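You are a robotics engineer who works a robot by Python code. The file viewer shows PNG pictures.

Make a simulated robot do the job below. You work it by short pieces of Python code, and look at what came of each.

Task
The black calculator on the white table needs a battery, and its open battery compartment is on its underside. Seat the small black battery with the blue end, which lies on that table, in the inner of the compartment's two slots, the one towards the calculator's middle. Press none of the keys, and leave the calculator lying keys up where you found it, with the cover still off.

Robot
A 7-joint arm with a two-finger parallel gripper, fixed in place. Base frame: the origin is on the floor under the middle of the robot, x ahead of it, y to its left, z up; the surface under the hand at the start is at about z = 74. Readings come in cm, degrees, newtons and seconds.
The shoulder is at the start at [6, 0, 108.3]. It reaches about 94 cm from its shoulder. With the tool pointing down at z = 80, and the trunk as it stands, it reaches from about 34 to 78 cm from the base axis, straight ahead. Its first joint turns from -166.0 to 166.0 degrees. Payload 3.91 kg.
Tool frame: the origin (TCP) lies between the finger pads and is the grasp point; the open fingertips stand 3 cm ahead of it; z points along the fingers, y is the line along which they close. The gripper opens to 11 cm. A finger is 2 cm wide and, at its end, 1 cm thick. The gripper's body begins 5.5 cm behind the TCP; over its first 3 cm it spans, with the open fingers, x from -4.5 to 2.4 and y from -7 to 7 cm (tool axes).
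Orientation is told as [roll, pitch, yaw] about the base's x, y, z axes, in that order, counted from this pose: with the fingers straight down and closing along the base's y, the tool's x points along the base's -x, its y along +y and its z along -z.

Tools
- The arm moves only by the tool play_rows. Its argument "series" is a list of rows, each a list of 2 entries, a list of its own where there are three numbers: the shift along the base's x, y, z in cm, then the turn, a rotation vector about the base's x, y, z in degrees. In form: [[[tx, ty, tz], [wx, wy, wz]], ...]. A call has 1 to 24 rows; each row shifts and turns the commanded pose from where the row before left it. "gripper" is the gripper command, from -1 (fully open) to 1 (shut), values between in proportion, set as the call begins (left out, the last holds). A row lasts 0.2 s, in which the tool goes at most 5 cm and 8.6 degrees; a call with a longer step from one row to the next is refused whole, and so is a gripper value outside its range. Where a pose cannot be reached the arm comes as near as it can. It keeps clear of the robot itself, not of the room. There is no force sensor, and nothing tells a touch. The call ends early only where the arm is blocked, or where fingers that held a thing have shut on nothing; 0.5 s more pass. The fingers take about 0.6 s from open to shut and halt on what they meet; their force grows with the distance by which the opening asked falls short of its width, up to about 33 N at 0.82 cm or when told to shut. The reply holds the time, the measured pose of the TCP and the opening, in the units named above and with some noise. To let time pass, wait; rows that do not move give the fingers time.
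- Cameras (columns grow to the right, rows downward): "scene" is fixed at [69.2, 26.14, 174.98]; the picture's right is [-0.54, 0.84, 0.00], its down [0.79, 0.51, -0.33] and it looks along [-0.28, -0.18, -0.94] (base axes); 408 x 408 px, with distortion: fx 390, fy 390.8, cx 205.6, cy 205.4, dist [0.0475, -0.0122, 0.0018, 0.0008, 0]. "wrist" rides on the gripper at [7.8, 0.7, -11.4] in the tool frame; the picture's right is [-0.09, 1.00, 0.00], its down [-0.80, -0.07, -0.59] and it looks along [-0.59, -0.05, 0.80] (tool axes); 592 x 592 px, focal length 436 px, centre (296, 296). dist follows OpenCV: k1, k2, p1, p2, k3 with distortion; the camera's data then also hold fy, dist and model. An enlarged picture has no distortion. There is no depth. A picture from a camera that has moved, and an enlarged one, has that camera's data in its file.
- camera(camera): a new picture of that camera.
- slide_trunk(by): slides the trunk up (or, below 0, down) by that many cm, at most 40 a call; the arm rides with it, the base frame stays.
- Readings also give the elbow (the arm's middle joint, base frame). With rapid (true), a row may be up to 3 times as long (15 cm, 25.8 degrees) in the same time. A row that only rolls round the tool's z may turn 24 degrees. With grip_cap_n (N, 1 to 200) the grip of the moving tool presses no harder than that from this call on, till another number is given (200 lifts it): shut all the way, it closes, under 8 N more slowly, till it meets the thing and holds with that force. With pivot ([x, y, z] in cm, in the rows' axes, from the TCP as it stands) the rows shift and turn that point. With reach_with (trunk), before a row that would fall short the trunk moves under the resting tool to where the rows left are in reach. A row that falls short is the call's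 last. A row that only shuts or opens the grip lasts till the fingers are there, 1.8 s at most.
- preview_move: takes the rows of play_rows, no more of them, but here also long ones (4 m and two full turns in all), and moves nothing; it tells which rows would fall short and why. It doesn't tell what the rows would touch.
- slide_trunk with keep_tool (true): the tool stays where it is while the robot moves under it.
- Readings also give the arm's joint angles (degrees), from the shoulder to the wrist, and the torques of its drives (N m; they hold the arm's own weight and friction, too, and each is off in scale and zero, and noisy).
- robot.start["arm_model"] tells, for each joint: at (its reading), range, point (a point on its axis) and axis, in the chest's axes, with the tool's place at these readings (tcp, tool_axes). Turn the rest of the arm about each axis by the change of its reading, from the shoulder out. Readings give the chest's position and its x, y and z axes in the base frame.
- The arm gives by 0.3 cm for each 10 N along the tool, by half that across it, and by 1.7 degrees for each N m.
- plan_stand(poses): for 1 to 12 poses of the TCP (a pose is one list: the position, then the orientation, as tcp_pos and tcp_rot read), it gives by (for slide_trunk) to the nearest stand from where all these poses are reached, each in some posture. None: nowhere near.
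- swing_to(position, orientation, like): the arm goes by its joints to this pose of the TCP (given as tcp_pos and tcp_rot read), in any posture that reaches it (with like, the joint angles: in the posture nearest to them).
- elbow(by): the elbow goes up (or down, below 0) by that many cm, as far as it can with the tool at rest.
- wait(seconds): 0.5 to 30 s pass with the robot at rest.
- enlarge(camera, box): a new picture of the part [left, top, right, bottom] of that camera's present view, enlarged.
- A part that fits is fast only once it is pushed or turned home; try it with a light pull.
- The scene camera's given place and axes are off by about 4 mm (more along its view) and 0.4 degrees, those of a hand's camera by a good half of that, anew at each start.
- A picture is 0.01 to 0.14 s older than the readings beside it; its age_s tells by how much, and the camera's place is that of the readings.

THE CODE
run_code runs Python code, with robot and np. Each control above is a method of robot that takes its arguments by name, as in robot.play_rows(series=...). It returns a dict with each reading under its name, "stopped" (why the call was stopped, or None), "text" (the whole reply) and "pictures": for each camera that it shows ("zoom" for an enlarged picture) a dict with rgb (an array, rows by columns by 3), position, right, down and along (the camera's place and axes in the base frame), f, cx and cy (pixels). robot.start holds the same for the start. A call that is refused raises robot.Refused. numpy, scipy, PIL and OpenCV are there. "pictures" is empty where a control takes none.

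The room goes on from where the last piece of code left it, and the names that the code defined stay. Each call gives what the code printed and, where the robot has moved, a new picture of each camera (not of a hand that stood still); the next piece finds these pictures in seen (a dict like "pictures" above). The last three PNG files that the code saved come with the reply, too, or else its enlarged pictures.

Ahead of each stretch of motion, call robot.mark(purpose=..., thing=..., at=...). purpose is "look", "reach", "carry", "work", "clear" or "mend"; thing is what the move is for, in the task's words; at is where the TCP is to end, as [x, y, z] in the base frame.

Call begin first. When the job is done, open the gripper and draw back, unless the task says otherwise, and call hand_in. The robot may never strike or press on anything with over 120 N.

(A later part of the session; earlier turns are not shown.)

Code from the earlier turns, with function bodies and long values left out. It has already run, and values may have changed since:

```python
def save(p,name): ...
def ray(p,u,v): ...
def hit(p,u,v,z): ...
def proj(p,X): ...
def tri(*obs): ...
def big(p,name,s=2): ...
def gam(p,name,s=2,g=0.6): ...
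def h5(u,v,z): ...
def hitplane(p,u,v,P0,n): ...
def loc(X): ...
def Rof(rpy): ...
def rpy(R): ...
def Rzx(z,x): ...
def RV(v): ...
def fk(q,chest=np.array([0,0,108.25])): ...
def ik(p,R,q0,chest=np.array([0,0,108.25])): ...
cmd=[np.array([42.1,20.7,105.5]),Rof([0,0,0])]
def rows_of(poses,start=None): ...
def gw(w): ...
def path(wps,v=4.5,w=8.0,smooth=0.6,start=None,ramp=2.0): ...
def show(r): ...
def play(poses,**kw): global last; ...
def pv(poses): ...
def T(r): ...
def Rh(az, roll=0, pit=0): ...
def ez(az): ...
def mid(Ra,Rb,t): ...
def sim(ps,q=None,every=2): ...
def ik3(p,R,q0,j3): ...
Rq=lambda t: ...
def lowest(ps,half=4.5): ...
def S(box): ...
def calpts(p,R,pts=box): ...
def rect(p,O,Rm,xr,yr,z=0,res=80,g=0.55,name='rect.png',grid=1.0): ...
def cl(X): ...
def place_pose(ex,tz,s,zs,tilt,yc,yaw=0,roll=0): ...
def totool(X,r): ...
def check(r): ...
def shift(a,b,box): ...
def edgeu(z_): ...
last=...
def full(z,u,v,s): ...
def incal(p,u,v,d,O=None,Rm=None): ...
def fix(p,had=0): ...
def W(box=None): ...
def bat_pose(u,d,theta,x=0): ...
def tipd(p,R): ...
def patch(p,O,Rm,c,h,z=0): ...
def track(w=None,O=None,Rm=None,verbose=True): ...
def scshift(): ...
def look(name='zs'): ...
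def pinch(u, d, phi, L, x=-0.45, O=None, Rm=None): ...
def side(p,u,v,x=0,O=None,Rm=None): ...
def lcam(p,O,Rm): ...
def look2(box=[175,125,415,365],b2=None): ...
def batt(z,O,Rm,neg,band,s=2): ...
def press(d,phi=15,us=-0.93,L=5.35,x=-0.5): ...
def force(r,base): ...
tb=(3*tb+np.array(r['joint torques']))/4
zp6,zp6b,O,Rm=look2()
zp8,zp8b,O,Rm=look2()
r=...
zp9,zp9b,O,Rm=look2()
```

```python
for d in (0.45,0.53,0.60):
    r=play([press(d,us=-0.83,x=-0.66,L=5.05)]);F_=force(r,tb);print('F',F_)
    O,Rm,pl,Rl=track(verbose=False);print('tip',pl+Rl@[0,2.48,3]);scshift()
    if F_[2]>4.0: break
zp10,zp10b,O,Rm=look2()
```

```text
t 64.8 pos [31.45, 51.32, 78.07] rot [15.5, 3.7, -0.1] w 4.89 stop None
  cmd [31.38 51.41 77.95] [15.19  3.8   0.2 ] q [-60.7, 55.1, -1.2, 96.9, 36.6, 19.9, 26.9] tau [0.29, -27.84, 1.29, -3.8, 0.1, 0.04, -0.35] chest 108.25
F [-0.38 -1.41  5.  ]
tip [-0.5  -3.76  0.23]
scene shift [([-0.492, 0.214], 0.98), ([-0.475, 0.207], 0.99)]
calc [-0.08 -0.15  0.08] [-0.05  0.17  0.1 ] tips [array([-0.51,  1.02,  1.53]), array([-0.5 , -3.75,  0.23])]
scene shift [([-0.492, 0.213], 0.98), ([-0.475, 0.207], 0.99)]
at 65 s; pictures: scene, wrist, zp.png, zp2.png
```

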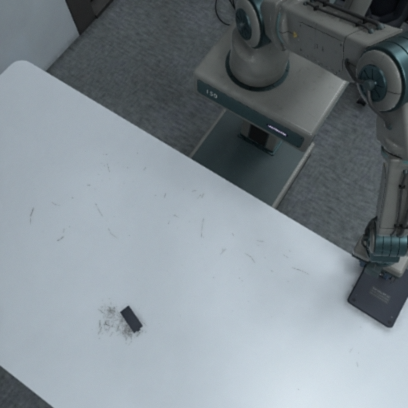

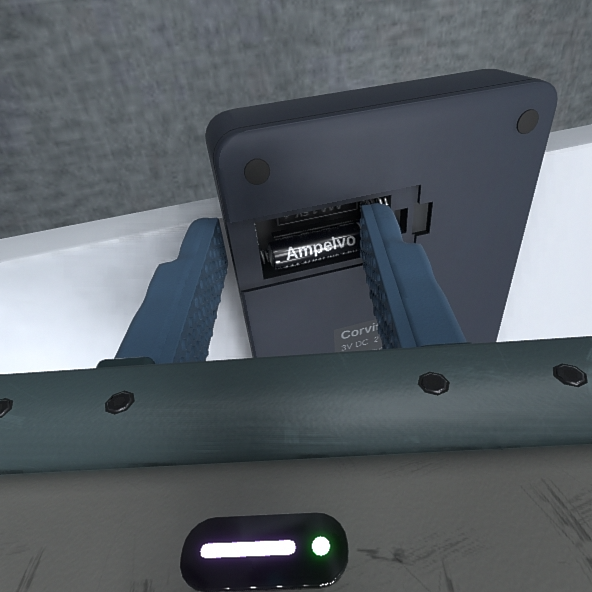

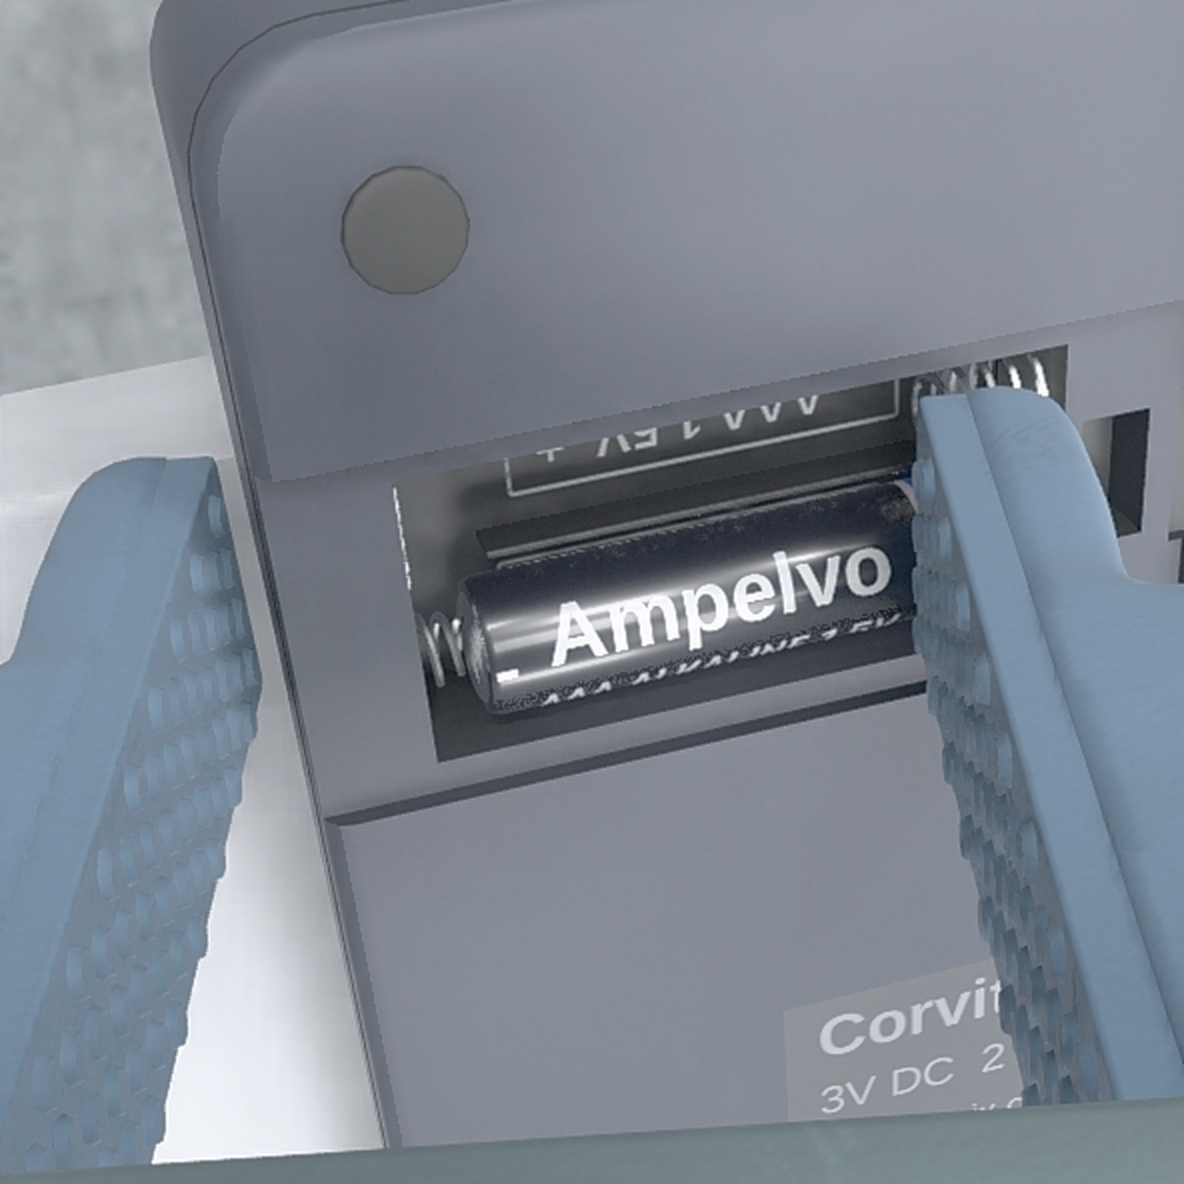

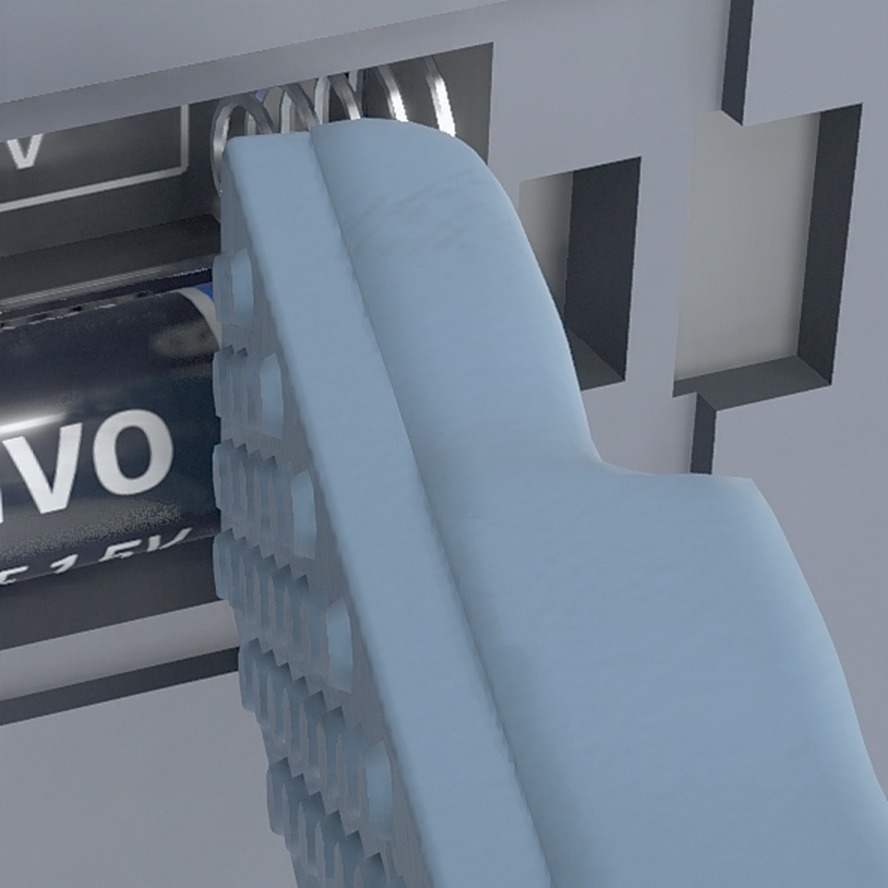

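```python
batt(zp10,O,Rm,(478,645),(918,550))
robot.mark(purpose='clear',thing='small black battery with the blue end',at=(cmd[0]+[0,0,2.5]).tolist())
r=play(path([(cmd[0]+[0,-0.15,1.0],cmd[1]),(cmd[0]+[0,-0.15,2.2],cmd[1]),(cmd[0]+[-0.3,0.5,4.5],cmd[1])],v=1.0,smooth=.3));r20=r
O,Rm,pl,Rl=track()
c=proj(W(),O+Rm@[-.4,-2.45,.4]).astype(int);zp11=W([int(c[0])-70,int(c[1])-70,int(c[0])+70,int(c[1])+70]);gam(zp11,'zp.png',2,.55)
s11=S([345,245,408,308]);gam(s11,'s.png',2,.6);scshift();
```

```text
neg [ 0.   -0.5   0.72] band [-0.   -3.99  0.69] tilt 0.4 plus face [-0.   -4.8   0.68]
neg [ 0.05 -0.52  0.8 ] band [ 0.05 -4.02  0.77] tilt 0.4 plus face [ 0.05 -4.82  0.77]
t 66.4 pos [31.1, 51.98, 82.43] rot [15.4, 3.7, -0.1] w 4.89 stop None
  cmd [31.08 51.91 82.45] [15.19  3.8   0.2 ] q [-63.4, 50.1, -4.1, 97.8, 35.2, 24.2, 30.4] tau [-0.46, -30.16, 0.13, -4.34, 0.05, 0.19, -0.23] chest 108.25
n 5 rms 0.03 calc shift [-0.25 -0.18  0.21] rot [-0.04  0.28  0.08]
 rel neg [ 2.64 -2.03 -2.94] pos [-1.62 -1.84 -3.69] tips [-0.06 -1.91 -3.43] [-2.06 -1.91 -3.44]
scene shift [([-0.547, 0.192], 0.98), ([-0.532, 0.197], 0.99)]
at 66 s; pictures: scene, wrist, zp.png, s.png
```

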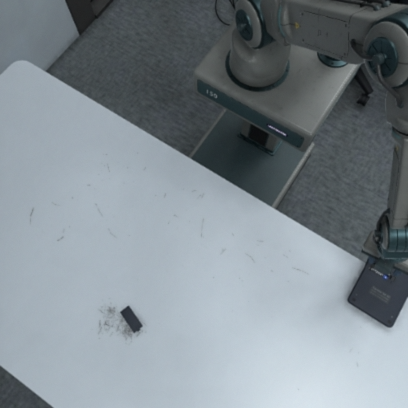

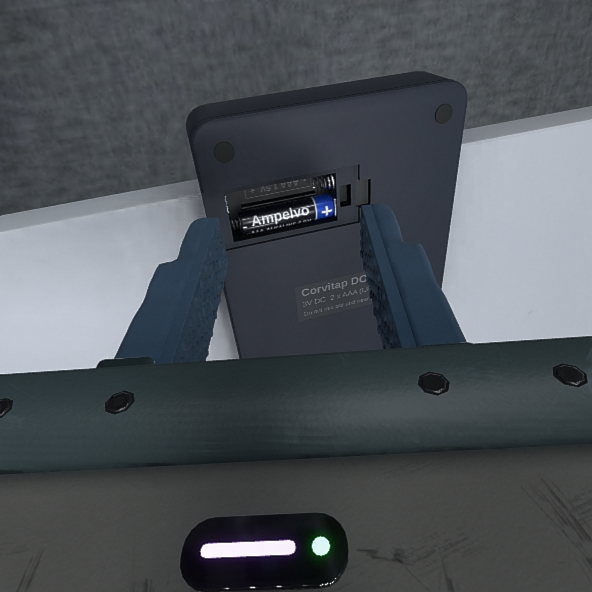

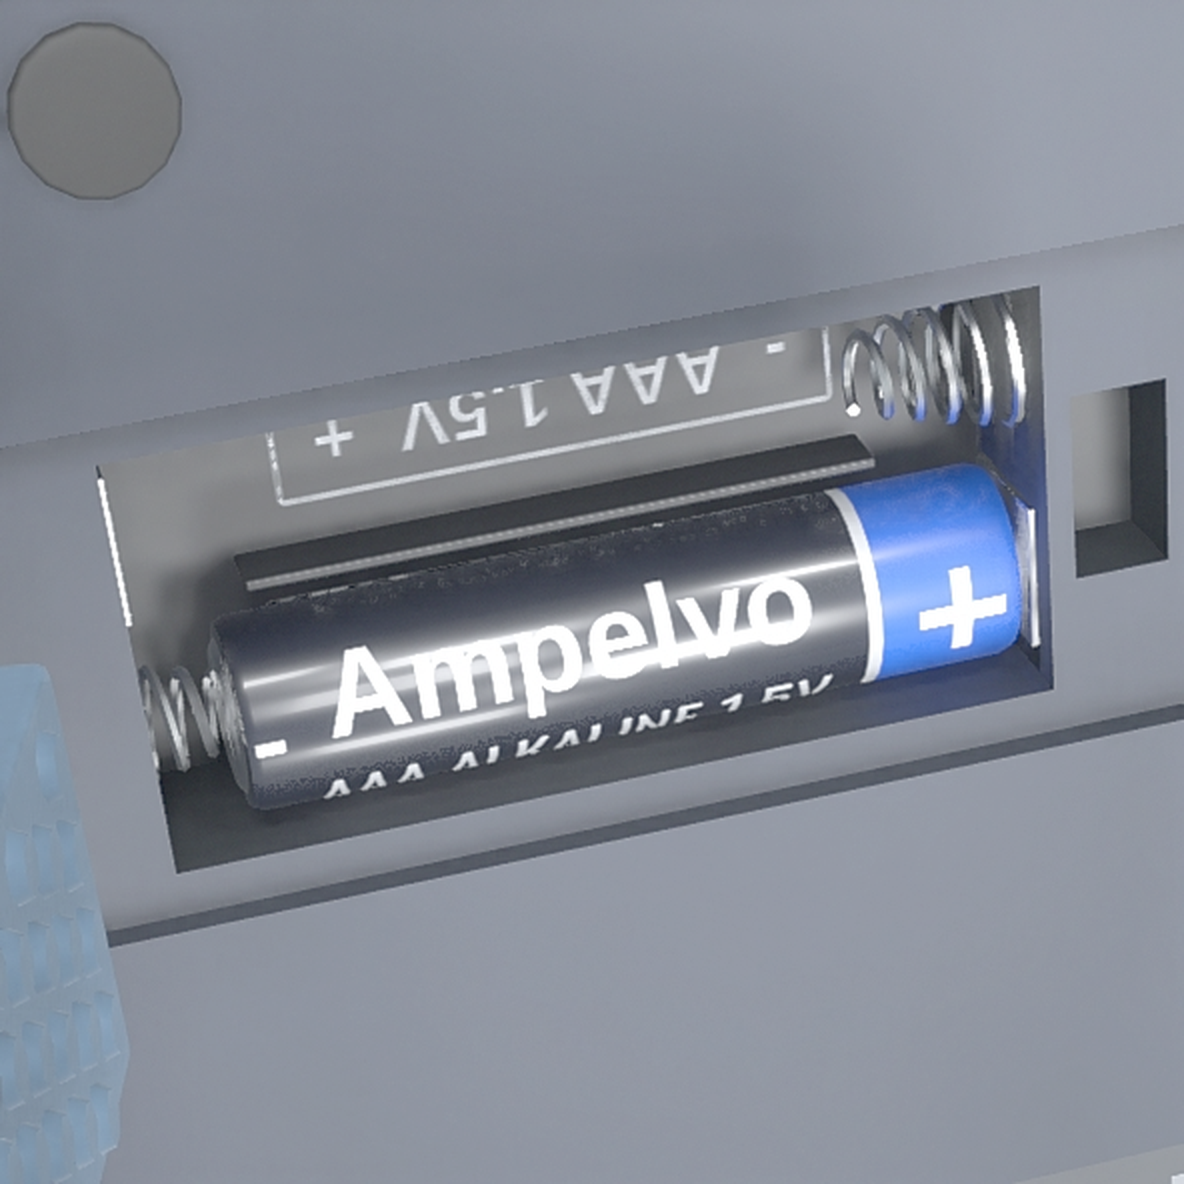

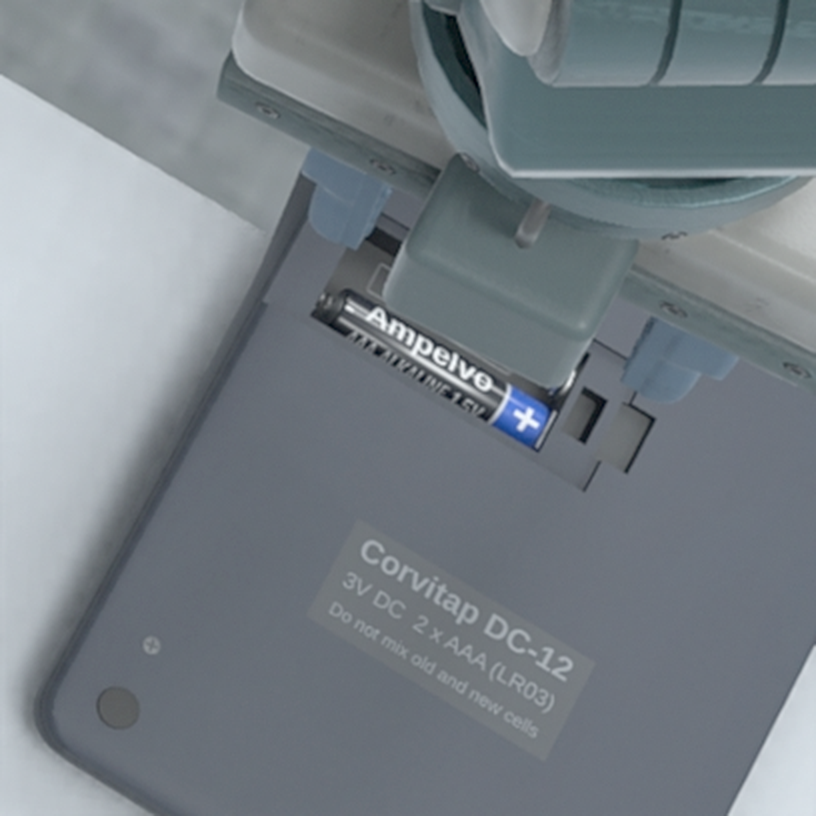

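```python
batt(zp11,O,Rm,(235,712),(849,587))
Og,Rgm=O,Rm;print(O+Rm@[-4.62,-5.0,1.57],np.degrees(np.arcsin(-Rm[2,0])),np.degrees(np.arctan2(Rm[1,0],Rm[0,0])))
Rg2=Rh(0,180,2.3);pre2=np.array([22.3,55.5,75.0])
qa=np.array(last['joint angles']);qb,e=ik3(pre2,Rg2,np.array([-95,85,-10,75,100,-80,-95]),-12);print(qb,e)
wp=[([29,53.5,85],Rq(.2)),([25,55,85],Rq(.45)),([22,55.5,82],Rq(.72)),(pre2+[-.5,0,2],Rq(.93)),(pre2,Rg2)]
ps=path(wp,smooth=.8,w=7.5);pv(ps);q=sim(ps);lowest(ps,3.6)
G2=np.array([26.6,55.5,74.8])
fl=[(G2,Rg2),(G2+[0,0,5],Rg2),([28,52,85],Rh(-1,240)),([28,47,85],Rh(-2,300)),([27.3,44,80],Rh(-2.5,0)),([27.3,44,75.6],Rh(-2.5,0))]
ps2=path(fl,start=[pre2,Rg2]);q=sim(ps2,q,4)
print(robot.preview_move(series=rows_of(ps[1::2]+[ps[-1]]+fl))['text'])
```

```text
neg [ 0.   -0.51  0.71] band [ 0.   -3.93  0.71] tilt 0.1 plus face [ 0.   -4.81  0.71]
neg [ 0.05 -0.51  0.82] band [ 0.05 -3.96  0.81] tilt 0.1 plus face [ 0.05 -4.81  0.81]
[26.94 55.76 74.65] 3.5224554128643906 0.12012133235060594
[-101.85   88.    -12.     69.1   106.26  -81.58 -115.14] 4.268108976582748e-14
23 every row is in reach
0 [30.95 52.01 82.61] [-64.  50.  -4.  98.  35.  23.  30.] 0.0 elb [ 20.  28. 130.] wr [ 32.  46. 102.]
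2 [30.03 52.72 83.74] [-66.  47.  -3. 103.  32.  11.  25.] 0.0 elb [ 18.  28. 131.] wr [ 28.  46. 103.]
4 [28.88 53.49 84.81] [-71.  45.  -4. 108.  29.  -1.  21.] 0.0 elb [ 16.  28. 132.] wr [ 24.  45. 103.]
6 [27.34 54.12 85.  ] [-86.  47. -16. 111.  31.  -8.  18.] 0.01 elb [  9.  30. 132.] wr [ 20.  45. 102.]
8 [25.74 54.72 84.97] [-102.   52.  -30.  112.   36.  -13.   14.] 0.01 elb [  1.  32. 129.] wr [ 15.  46. 100.]
10 [24.43 55.09 84.4 ] [-118.   63.  -45.  110.   44.   -9.   11.] 0.01 elb [ -8.  32. 123.] wr [11. 47. 98.]
12 [23.36 55.27 83.36] [-132.   81.  -60.  106.   47.    4.   14.] 0.01 elb [-17.  30. 113.] wr [ 8. 48. 95.]
14 [22.36 55.44 82.24] [-139.   96.  -70.  101.   43.   16.   20.] 0.01 elb [-20.  27. 103.] wr [ 5. 49. 91.]
16 [21.95 55.5  80.5 ] [-141.  107.  -75.   94.   36.   28.   23.] 0.0 elb [-20.  26.  96.] wr [ 3. 51. 87.]
18 [21.86 55.5  78.4 ] [-139.  114.  -78.   85.   29.   40.   23.] 0.0 elb [-18.  25.  92.] wr [ 2. 53. 83.]
20 [22.03 55.5  76.19] [-136.  118.  -79.   75.   19.   51.   23.] 0.01 elb [-15.  26.  90.] wr [ 2. 55. 78.]
22 [22.3 55.5 75. ] [-132.  118.  -77.   69.   12.   57.   23.] 0.0 elb [-14.  27.  90.] wr [ 2. 55. 76.]
[78.7, 79.1, 79.6, 80.2, 80.7, 81.0, 81.3, 81.6, 82.0, 82.2, 82.3, 82.4, 82.4, 82.5, 82.5, 82.3, 81.9, 81.3, 80.8, 80.1, None, None, None]
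0 [23.27 55.5  75.09] [-131.  118.  -77.   69.   12.   56.   24.] 0.0 elb [-13.  27.  90.] wr [ 3. 55. 76.]
4 [26.95 54.63 81.09] [-132.  116.  -81.   80.   15.   48.   31.] 0.0 elb [-14.  28.  91.] wr [ 6. 55. 82.]
8 [27.68 52.8  83.81] [-135.  118.  -84.   87.   21.   46.   56.] 0.0 elb [-15.  26.  90.] wr [ 7. 53. 84.]
12 [28.   50.52 85.  ] [-137.  118.  -83.   92.   23.   44.   86.] 0.0 elb [-16.  25.  90.] wr [ 8. 51. 85.]
16 [28.  47.9 85. ] [-140.  118.  -80.   97.   23.   41.  117.] 0.0 elb [-17.  24.  90.] wr [ 8. 49. 85.]
20 [27.76 45.97 83.28] [-142.  118.  -76.   99.   21.   40.  152.] 0.01 elb [-18.  23.  90.] wr [ 7. 47. 83.]
24 [27.39 44.4  80.61] [-145.  118.  -76.  104.   32.   38.  172.] 3.41 elb [-19.  22.  90.] wr [ 7. 45. 84.]
27 [27.3 44.  75.6] [-145.  118.  -73.  105.   41.   34.  172.] 7.09 elb [-19.  22.  89.] wr [ 8. 44. 83.]
every row is in reach
at 66 s; pictures: scene, wrist
```

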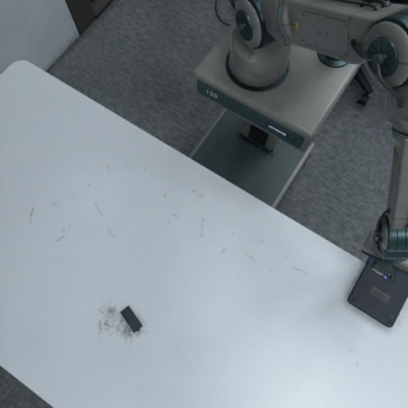

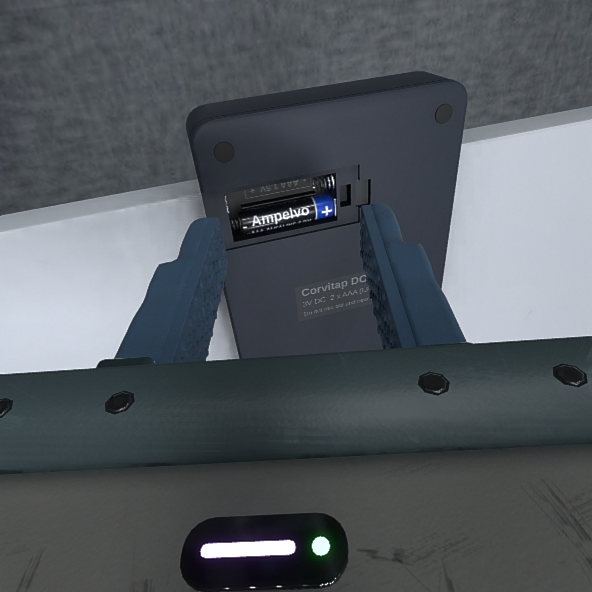

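```python
qb,e=ik3(pre2,Rg2,np.array([-105,90,-20,70,-65,80,60]),-20);print(qb,e)
Rm_=lambda t: mid(cmd[1],Rg2,t)
wp=[([29.5,53,84.5],Rq(.2)),([26,54.5,85],Rq(.45)),([22.5,55.5,82.5],Rq(.72)),(pre2+[-.5,0,2],Rq(.93)),(pre2,Rg2)]
ps=path(wp,smooth=.8,w=7.5);pv(ps);q=sim(ps,every=3);lowest(ps,3.6)
fl=[(G2,Rg2),(G2+[0,0,5],Rg2),([28,52,85],Rh(-1,120)),([28,47,85],Rh(-2,60)),([27.3,44,80],Rh(-2.5,0)),([27.3,44,75.6],Rh(-2.5,0)),([23,44,75.6],Rh(-2.5,0))]
ps2=path(fl,start=[pre2,Rg2]);q=sim(ps2,q,5)
for ph in (0,10):
    Rpu=RV([0,0,-2.5])@RV([0,-ph,0])@Rof([0,0,180])
    pu=[([22,44,80],mid(Rh(-2.5,0),Rpu,.5)),([25,44,77.3],Rpu),([54,42.7,77.6],Rpu)]
    sim(path(pu,start=ps2[-1]),q,4)
print(robot.preview_move(series=rows_of(ps[1::2]+[ps[-1]]+fl+pu))['text'])
```

```text
[-106.78   89.41  -20.     69.09  -65.75   76.39   62.9 ] 1.6118099034512858e-13
21 every row is in reach
0 [30.97 51.99 82.6 ] [-65.  50.  -6.  97.  34.  27.  31.] 0.0 elb [ 20.  28. 130.] wr [ 32.  47. 102.]
3 [29.65 52.87 84.17] [-74.  54. -14.  86.  20.  45.  35.] 0.0 elb [ 16.  31. 128.] wr [ 31.  53. 105.]
6 [27.51 53.85 84.78] [-83.  59. -19.  75.   8.  60.  36.] 0.0 elb [ 12.  34. 125.] wr [ 26.  59. 105.]
9 [25.31 54.69 84.48] [-91.  66. -24.  68.  -3.  69.  35.] 0.0 elb [  7.  36. 121.] wr [ 18.  63. 102.]
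12 [23.3  55.27 83.04] [-101.   73.  -29.   66.  -14.   72.   35.] 0.0 elb [  1.  37. 116.] wr [11. 64. 96.]
15 [22.21 55.5  80.17] [-110.   81.  -35.   67.  -25.   69.   39.] 0.0 elb [ -5.  36. 111.] wr [ 5. 62. 88.]
18 [22.03 55.5  76.32] [-118.   93.  -42.   69.  -35.   64.   48.] 0.0 elb [-10.  34. 103.] wr [ 2. 57. 79.]
20 [22.3 55.5 75. ] [-120.   98.  -44.   69.  -38.   63.   51.] 0.0 elb [-11.  33. 100.] wr [ 2. 55. 76.]
[78.8, 79.4, 80.3, 81.1, 81.2, 81.1, 80.9, 80.7, 83.7, 83.8, 83.8, 83.8, 83.8, 83.6, 83.0, 82.2, 81.4, 80.5, 79.5, None, None]
0 [23.27 55.5  75.09] [-120.   98.  -45.   69.  -38.   62.   52.] 0.0 elb [-10.  34. 100.] wr [ 3. 55. 76.]
5 [27.13 54.17 81.77] [-119.   89.  -45.   81.  -46.   57.   32.] 0.0 elb [-10.  35. 106.] wr [ 7. 54. 82.]
10 [27.97 51.81 84.91] [-117.   82.  -41.   90.  -56.   58.   -1.] 0.0 elb [ -9.  35. 111.] wr [ 7. 52. 85.]
15 [28.   48.56 85.  ] [-116.   78.  -36.   96.  -62.   61.  -33.] 0.0 elb [ -9.  35. 113.] wr [ 8. 49. 85.]
20 [27.76 45.98 83.29] [-113.   77.  -30.   99.  -67.   64.  -66.] 0.0 elb [ -7.  35. 113.] wr [ 7. 47. 83.]
25 [27.27 44.1  79.21] [-110.   81.  -25.   98.  -69.   68.  -98.] 0.0 elb [ -6.  36. 111.] wr [ 7. 45. 79.]
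28 [23.  44.  75.6] [-112.   85.  -21.   93.  -65.   72. -100.] 0.0 elb [ -7.  36. 108.] wr [ 3. 45. 76.]
0 [22.97 44.   75.74] [-112.   84.  -20.   93.  -64.   72. -100.] 0.0 elb [ -7.  36. 109.] wr [ 3. 45. 76.]
4 [22.48 44.   77.89] [-104.   72.  -15.   94.  -53.   65.  -96.] 0.0 elb [ -2.  36. 117.] wr [ 4. 50. 85.]
8 [22.18 44.   79.78] [-94.  59. -10.  98. -40.  54. -93.] 0.0 elb [  4.  35. 124.] wr [ 9. 51. 94.]
12 [23.68 44.   78.49] [-79.  53.  -3. 103. -28.  37. -92.] 0.0 elb [ 13.  32. 128.] wr [18. 49. 98.]
16 [27.91 43.87 77.35] [-57.  52.   9. 106. -19.  24. -98.] 0.0 elb [ 23.  27. 129.] wr [28. 44. 98.]
20 [45.23 43.09 77.51] [ -39.   61.   13.   84.  -19.   37. -116.] 0.0 elb [ 33.  23. 124.] wr [45. 43. 98.]
23 [54.  42.7 77.6] [ -34.   68.   15.   67.  -19.   47. -125.] 0.0 elb [ 36.  21. 119.] wr [54. 43. 98.]
0 [22.97 44.   75.75] [-112.   84.  -20.   93.  -64.   72. -100.] 0.0 elb [ -7.  36. 109.] wr [ 3. 45. 76.]
4 [22.45 44.   78.03] [-105.   72.  -16.   95.  -53.   65.  -93.] 0.0 elb [ -3.  36. 117.] wr [ 4. 50. 85.]
8 [22.33 44.   79.69] [-96.  60. -12. 100. -42.  52. -86.] 0.0 elb [  3.  34. 124.] wr [ 9. 51. 94.]
12 [23.98 44.   78.22] [-83.  53.  -8. 106. -33.  32. -81.] 0.0 elb [ 10.  32. 128.] wr [17. 48. 97.]
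16 [31.79 43.7  77.37] [-63.  52.   0. 105. -28.  20. -88.] 0.0 elb [ 21.  29. 128.] wr [28. 44. 98.]
20 [49.56 42.9  77.55] [ -42.   61.    8.   83.  -28.   33. -109.] 0.01 elb [ 32.  24. 123.] wr [46. 43. 98.]
22 [54.  42.7 77.6] [ -38.   64.   10.   75.  -27.   37. -114.] 0.0 elb [ 34.  23. 121.] wr [50. 43. 98.]
every row is in reach
at 66 s; pictures: scene, wrist
```

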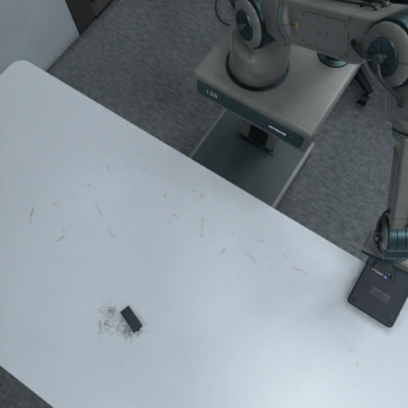

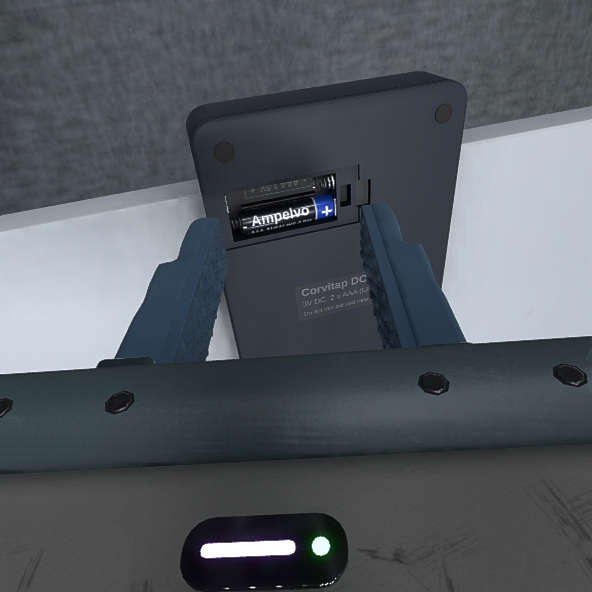

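```python
robot.mark(purpose='reach',thing='black calculator',at=G2.tolist())
r=play(ps,gripper=gw(5.5),grip_cap_n=20);r21=r
w21=W();z21=W([215,20,415,220]);gam(z21,'z21.png',2,.6)
s21=S([330,225,408,303]);gam(s21,'s.png',2,.6);scshift();
```

```text
t 71.7 pos [22.22, 55.5, 75.04] rot [-87.8, 0.1, 90.2] w 5.48 stop None
  cmd [22.3 55.5 75. ] [-87.7   0.   90. ] q [-111.2, 91.2, -27.2, 69.3, -58.2, 71.9, 60.6] tau [0.18, -31.76, -6.55, -1.71, -0.38, 1.38, -0.38] chest 108.23
scene shift [([-0.548, 0.191], 0.98), ([-0.531, 0.196], 0.98)]
at 72 s; pictures: scene, wrist, z21.png, s.png
```

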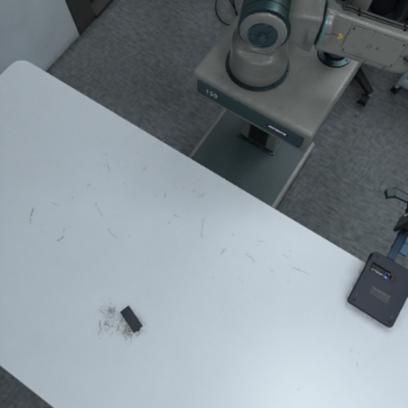

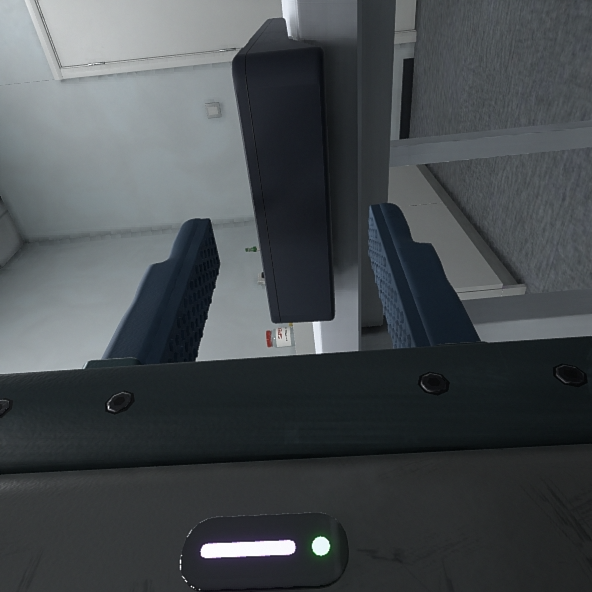

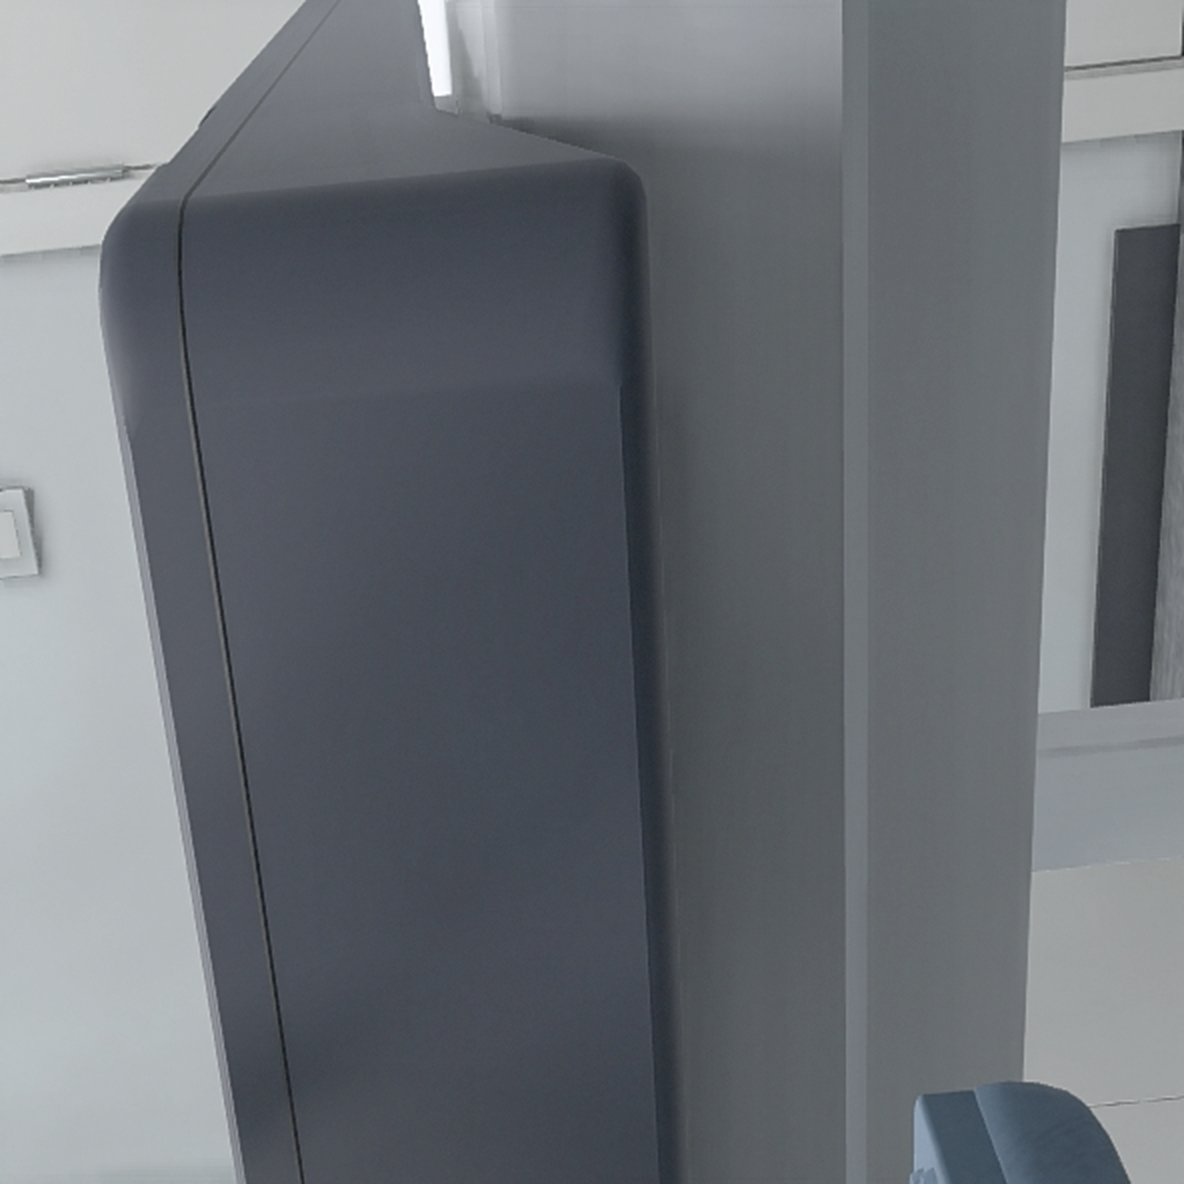

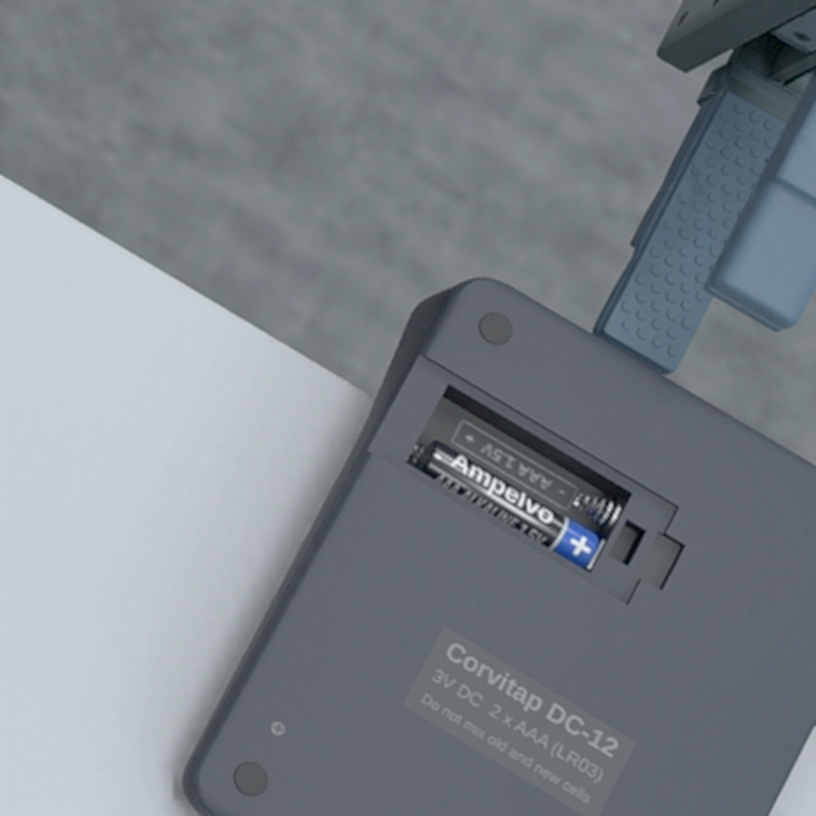

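```python
print('back edge',hit(s21,700/2,396/2,76.3),'tip',hit(s21,709/2,288/2,77.7),hit(s21,778/2,330/2,77.7),(T(r21)[0]+T(r21)[1]@[0,-2.8,3]))
X=np.array([1.,0,0])
for uv,x in [((232,1180),27.5),((130,520),27.5),((690,1180),27.6),((660,520),27.6),((486,30),30.65),((301,1180),27.3),((210,520),27.3)]: print(uv,hitplane(z21,uv[0]/2,uv[1]/2,X*x,X))
zk=W([230,0,329,99]);gam(zk,'zk.png',2,.6)
```

```text
back edge [27.04 56.35 76.3 ] tip [25.1  55.04 77.7 ] [25.15 56.84 77.7 ] [25.33 55.52 77.72]
(232, 1180) [27.5  55.94 76.46]
(130, 520) [27.5  51.56 76.44]
(690, 1180) [27.6  56.33 73.25]
(660, 520) [27.6  51.89 73.25]
(486, 30) [30.65 49.52 73.99]
(301, 1180) [27.3  55.89 75.96]
(210, 520) [27.3  51.56 75.94]
at 72 s; pictures: zk.png
```

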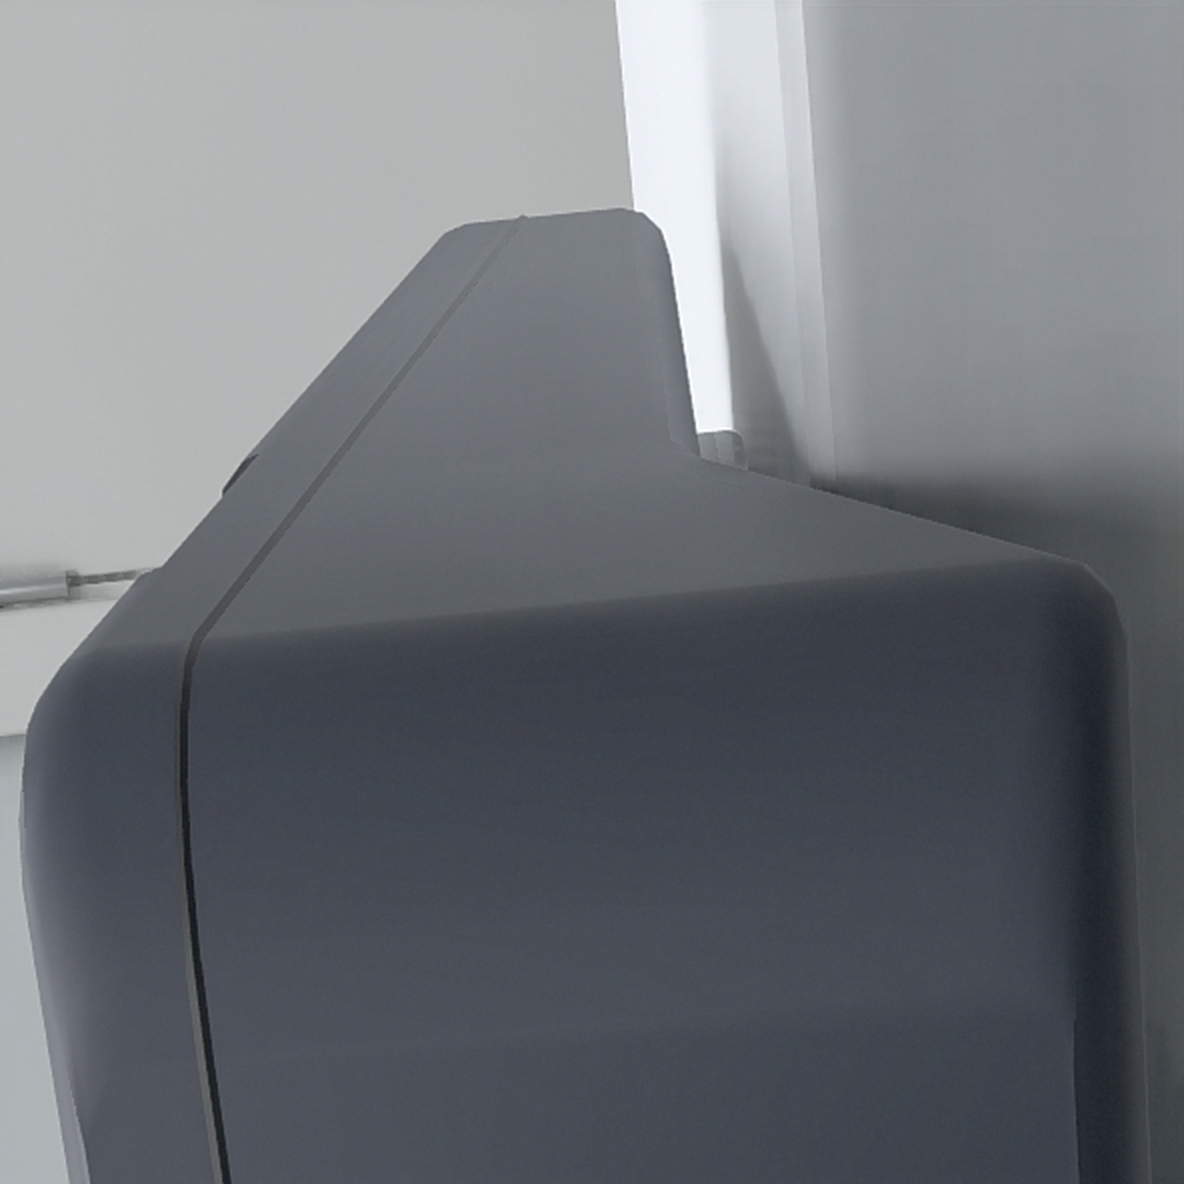

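```python
G2=np.array([26.35,55.5,74.93])
r=play(path([(G2,Rg2)],v=1.6),gripper=gw(4.4))
r=play([(G2,Rg2)],gripper=1,grip_cap_n=7)
zg=W([230,130,430,330]);gam(zg,'zg.png',1.5,.6)
robot.mark(purpose='carry',thing='black calculator',at=[27.3,43.6,75.6])
r=play([(G2+[0,0,.05],Rg2)],gripper=1,grip_cap_n=33);r22=r
s22=S([330,225,408,303]);gam(s22,'s.png',2,.6)
r=play(path([(G2+[0,-0.3,3.5],Rg2)],v=1.5));r23=r;w23=W()
```

```text
t 73.1 pos [26.36, 55.44, 74.89] rot [-87.8, 0.1, 90.2] w 4.44 stop None
  cmd [26.35 55.5  74.93] [-87.7   0.   90. ] q [-108.2, 91.9, -29.1, 69.6, -60.0, 68.6, 61.3] tau [-0.68, -31.92, -7.03, -1.92, -0.45, 1.4, -0.31] chest 108.23
t 74.5 pos [26.34, 55.46, 74.9] rot [-87.9, 0.1, 90.2] w 3.14 stop None
  cmd [26.35 55.5  74.93] [-87.7   0.   90. ] q [-108.2, 91.9, -29.1, 69.6, -60.1, 68.5, 61.2] tau [0.71, -31.1, -6.97, -1.62, -0.35, 1.42, -0.33] chest 108.23
t 75.2 pos [26.36, 55.48, 74.94] rot [-87.5, 0.1, 90.1] w 3.04 stop None
  cmd [26.35 55.5  74.98] [-87.7   0.   90. ] q [-108.2, 91.7, -29.0, 69.8, -60.1, 68.3, 61.1] tau [-0.06, -31.83, -7.75, -1.86, -0.56, 1.89, -0.33] chest 108.23
t 76.7 pos [26.35, 55.15, 78.47] rot [-87.5, 0.1, 90.1] w 3.04 stop None
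  cmd [26.35 55.2  78.43] [-87.7   0.   90. ] q [-109.6, 86.7, -30.0, 75.8, -61.1, 66.8, 61.4] tau [0.58, -31.78, -7.92, -2.23, -0.54, 1.9, -0.29] chest 108.23
at 77 s; pictures: scene, wrist, zg.png, s.png
```

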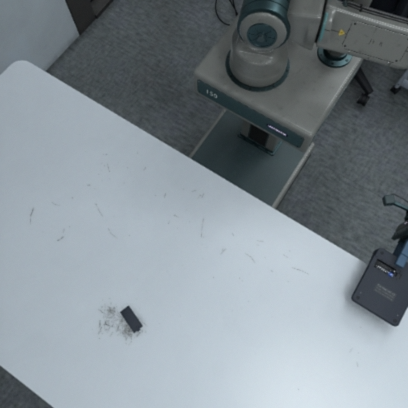

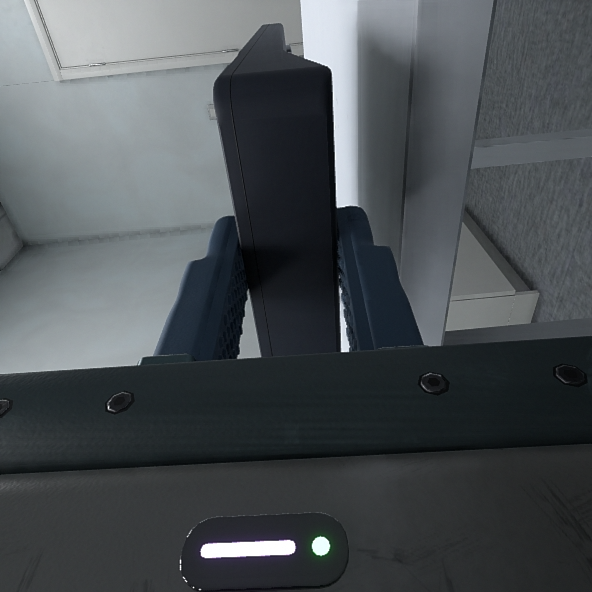

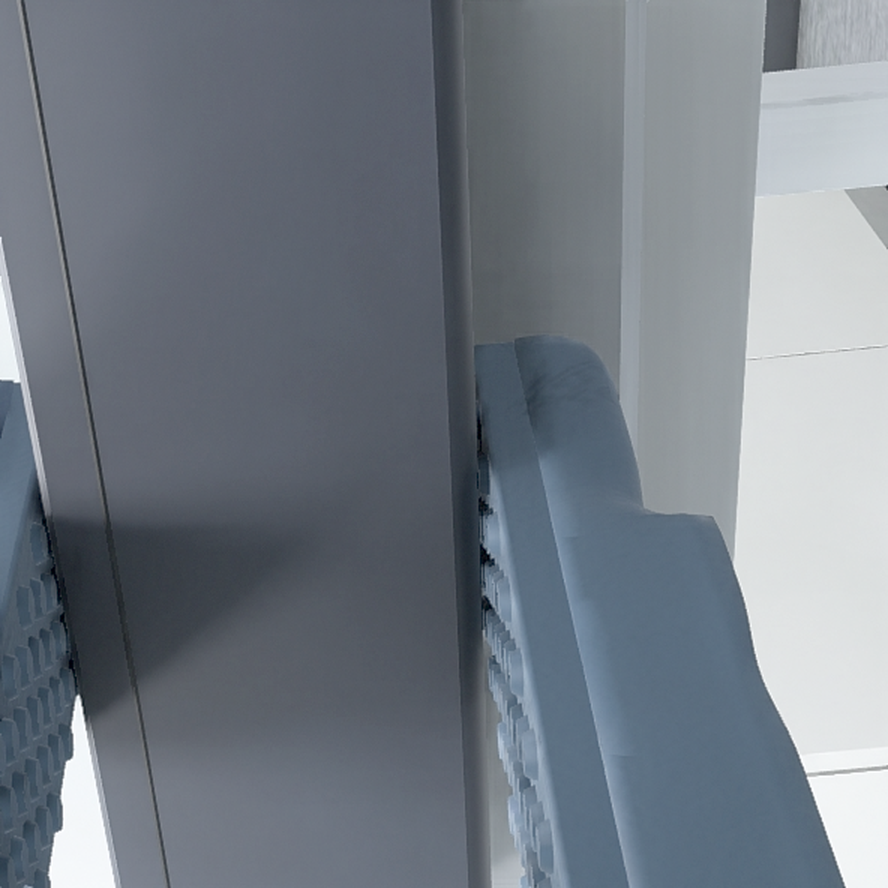

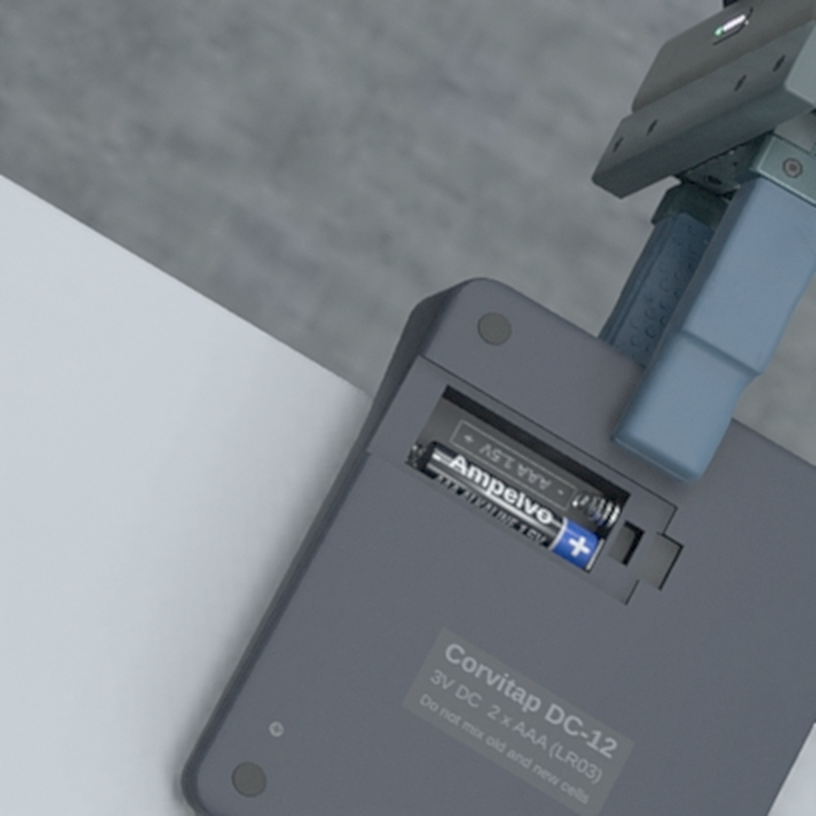

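```python
Rk=Rh(-2.5,0);Pk=np.array([27.05,43.6,75.6])
ps=path([([28,53.5,81.5],Rh(-.3,150,2)),([29,49.5,83],Rh(-1.2,90,1)),([28,45.5,81.5],Rh(-2,35,0)),(Pk+[0,0,2.0],Rk)],v=2.5,w=8.2,smooth=1.5,ramp=1.5);pv(ps)
cb=np.array([[x,y,z] for x in (-6.1,6.1) for y in (-1.65,1.65) for z in (0.9,16)])
print([round(float((p+cb@R.T)[:,2].min()),1) for p,R in ps])
r=play(ps);r24=r
w24=W();gam(w24,'w.png',2,.6);zk2=W([200,0,340,140]);gam(zk2,'zk.png',2,.6)
s24=S([295,225,395,325]);gam(s24,'s.png',2,.7)
```

```text
24 every row is in reach
[76.1, 76.1, 76.1, 76.1, 76.0, 75.9, 75.7, 75.7, 75.7, 75.9, 76.1, 76.3, 76.2, 76.0, 75.9, 75.9, 76.0, 76.1, 76.2, 76.2, 76.1, 76.0, 76.0, 75.9]
t 81.9 pos [26.95, 43.57, 77.63] rot [89.8, 0.0, -92.5] w 3.04 stop None
  cmd [27.05 43.6  77.6 ] [ 90.   -0.  -92.5] q [-102.4, 80.1, -14.9, 97.1, -76.7, 76.1, -96.3] tau [0.49, -29.29, -4.33, -0.19, -0.03, 1.97, -0.34] chest 108.35
at 82 s; pictures: scene, wrist, w.png, zk.png, s.png
```

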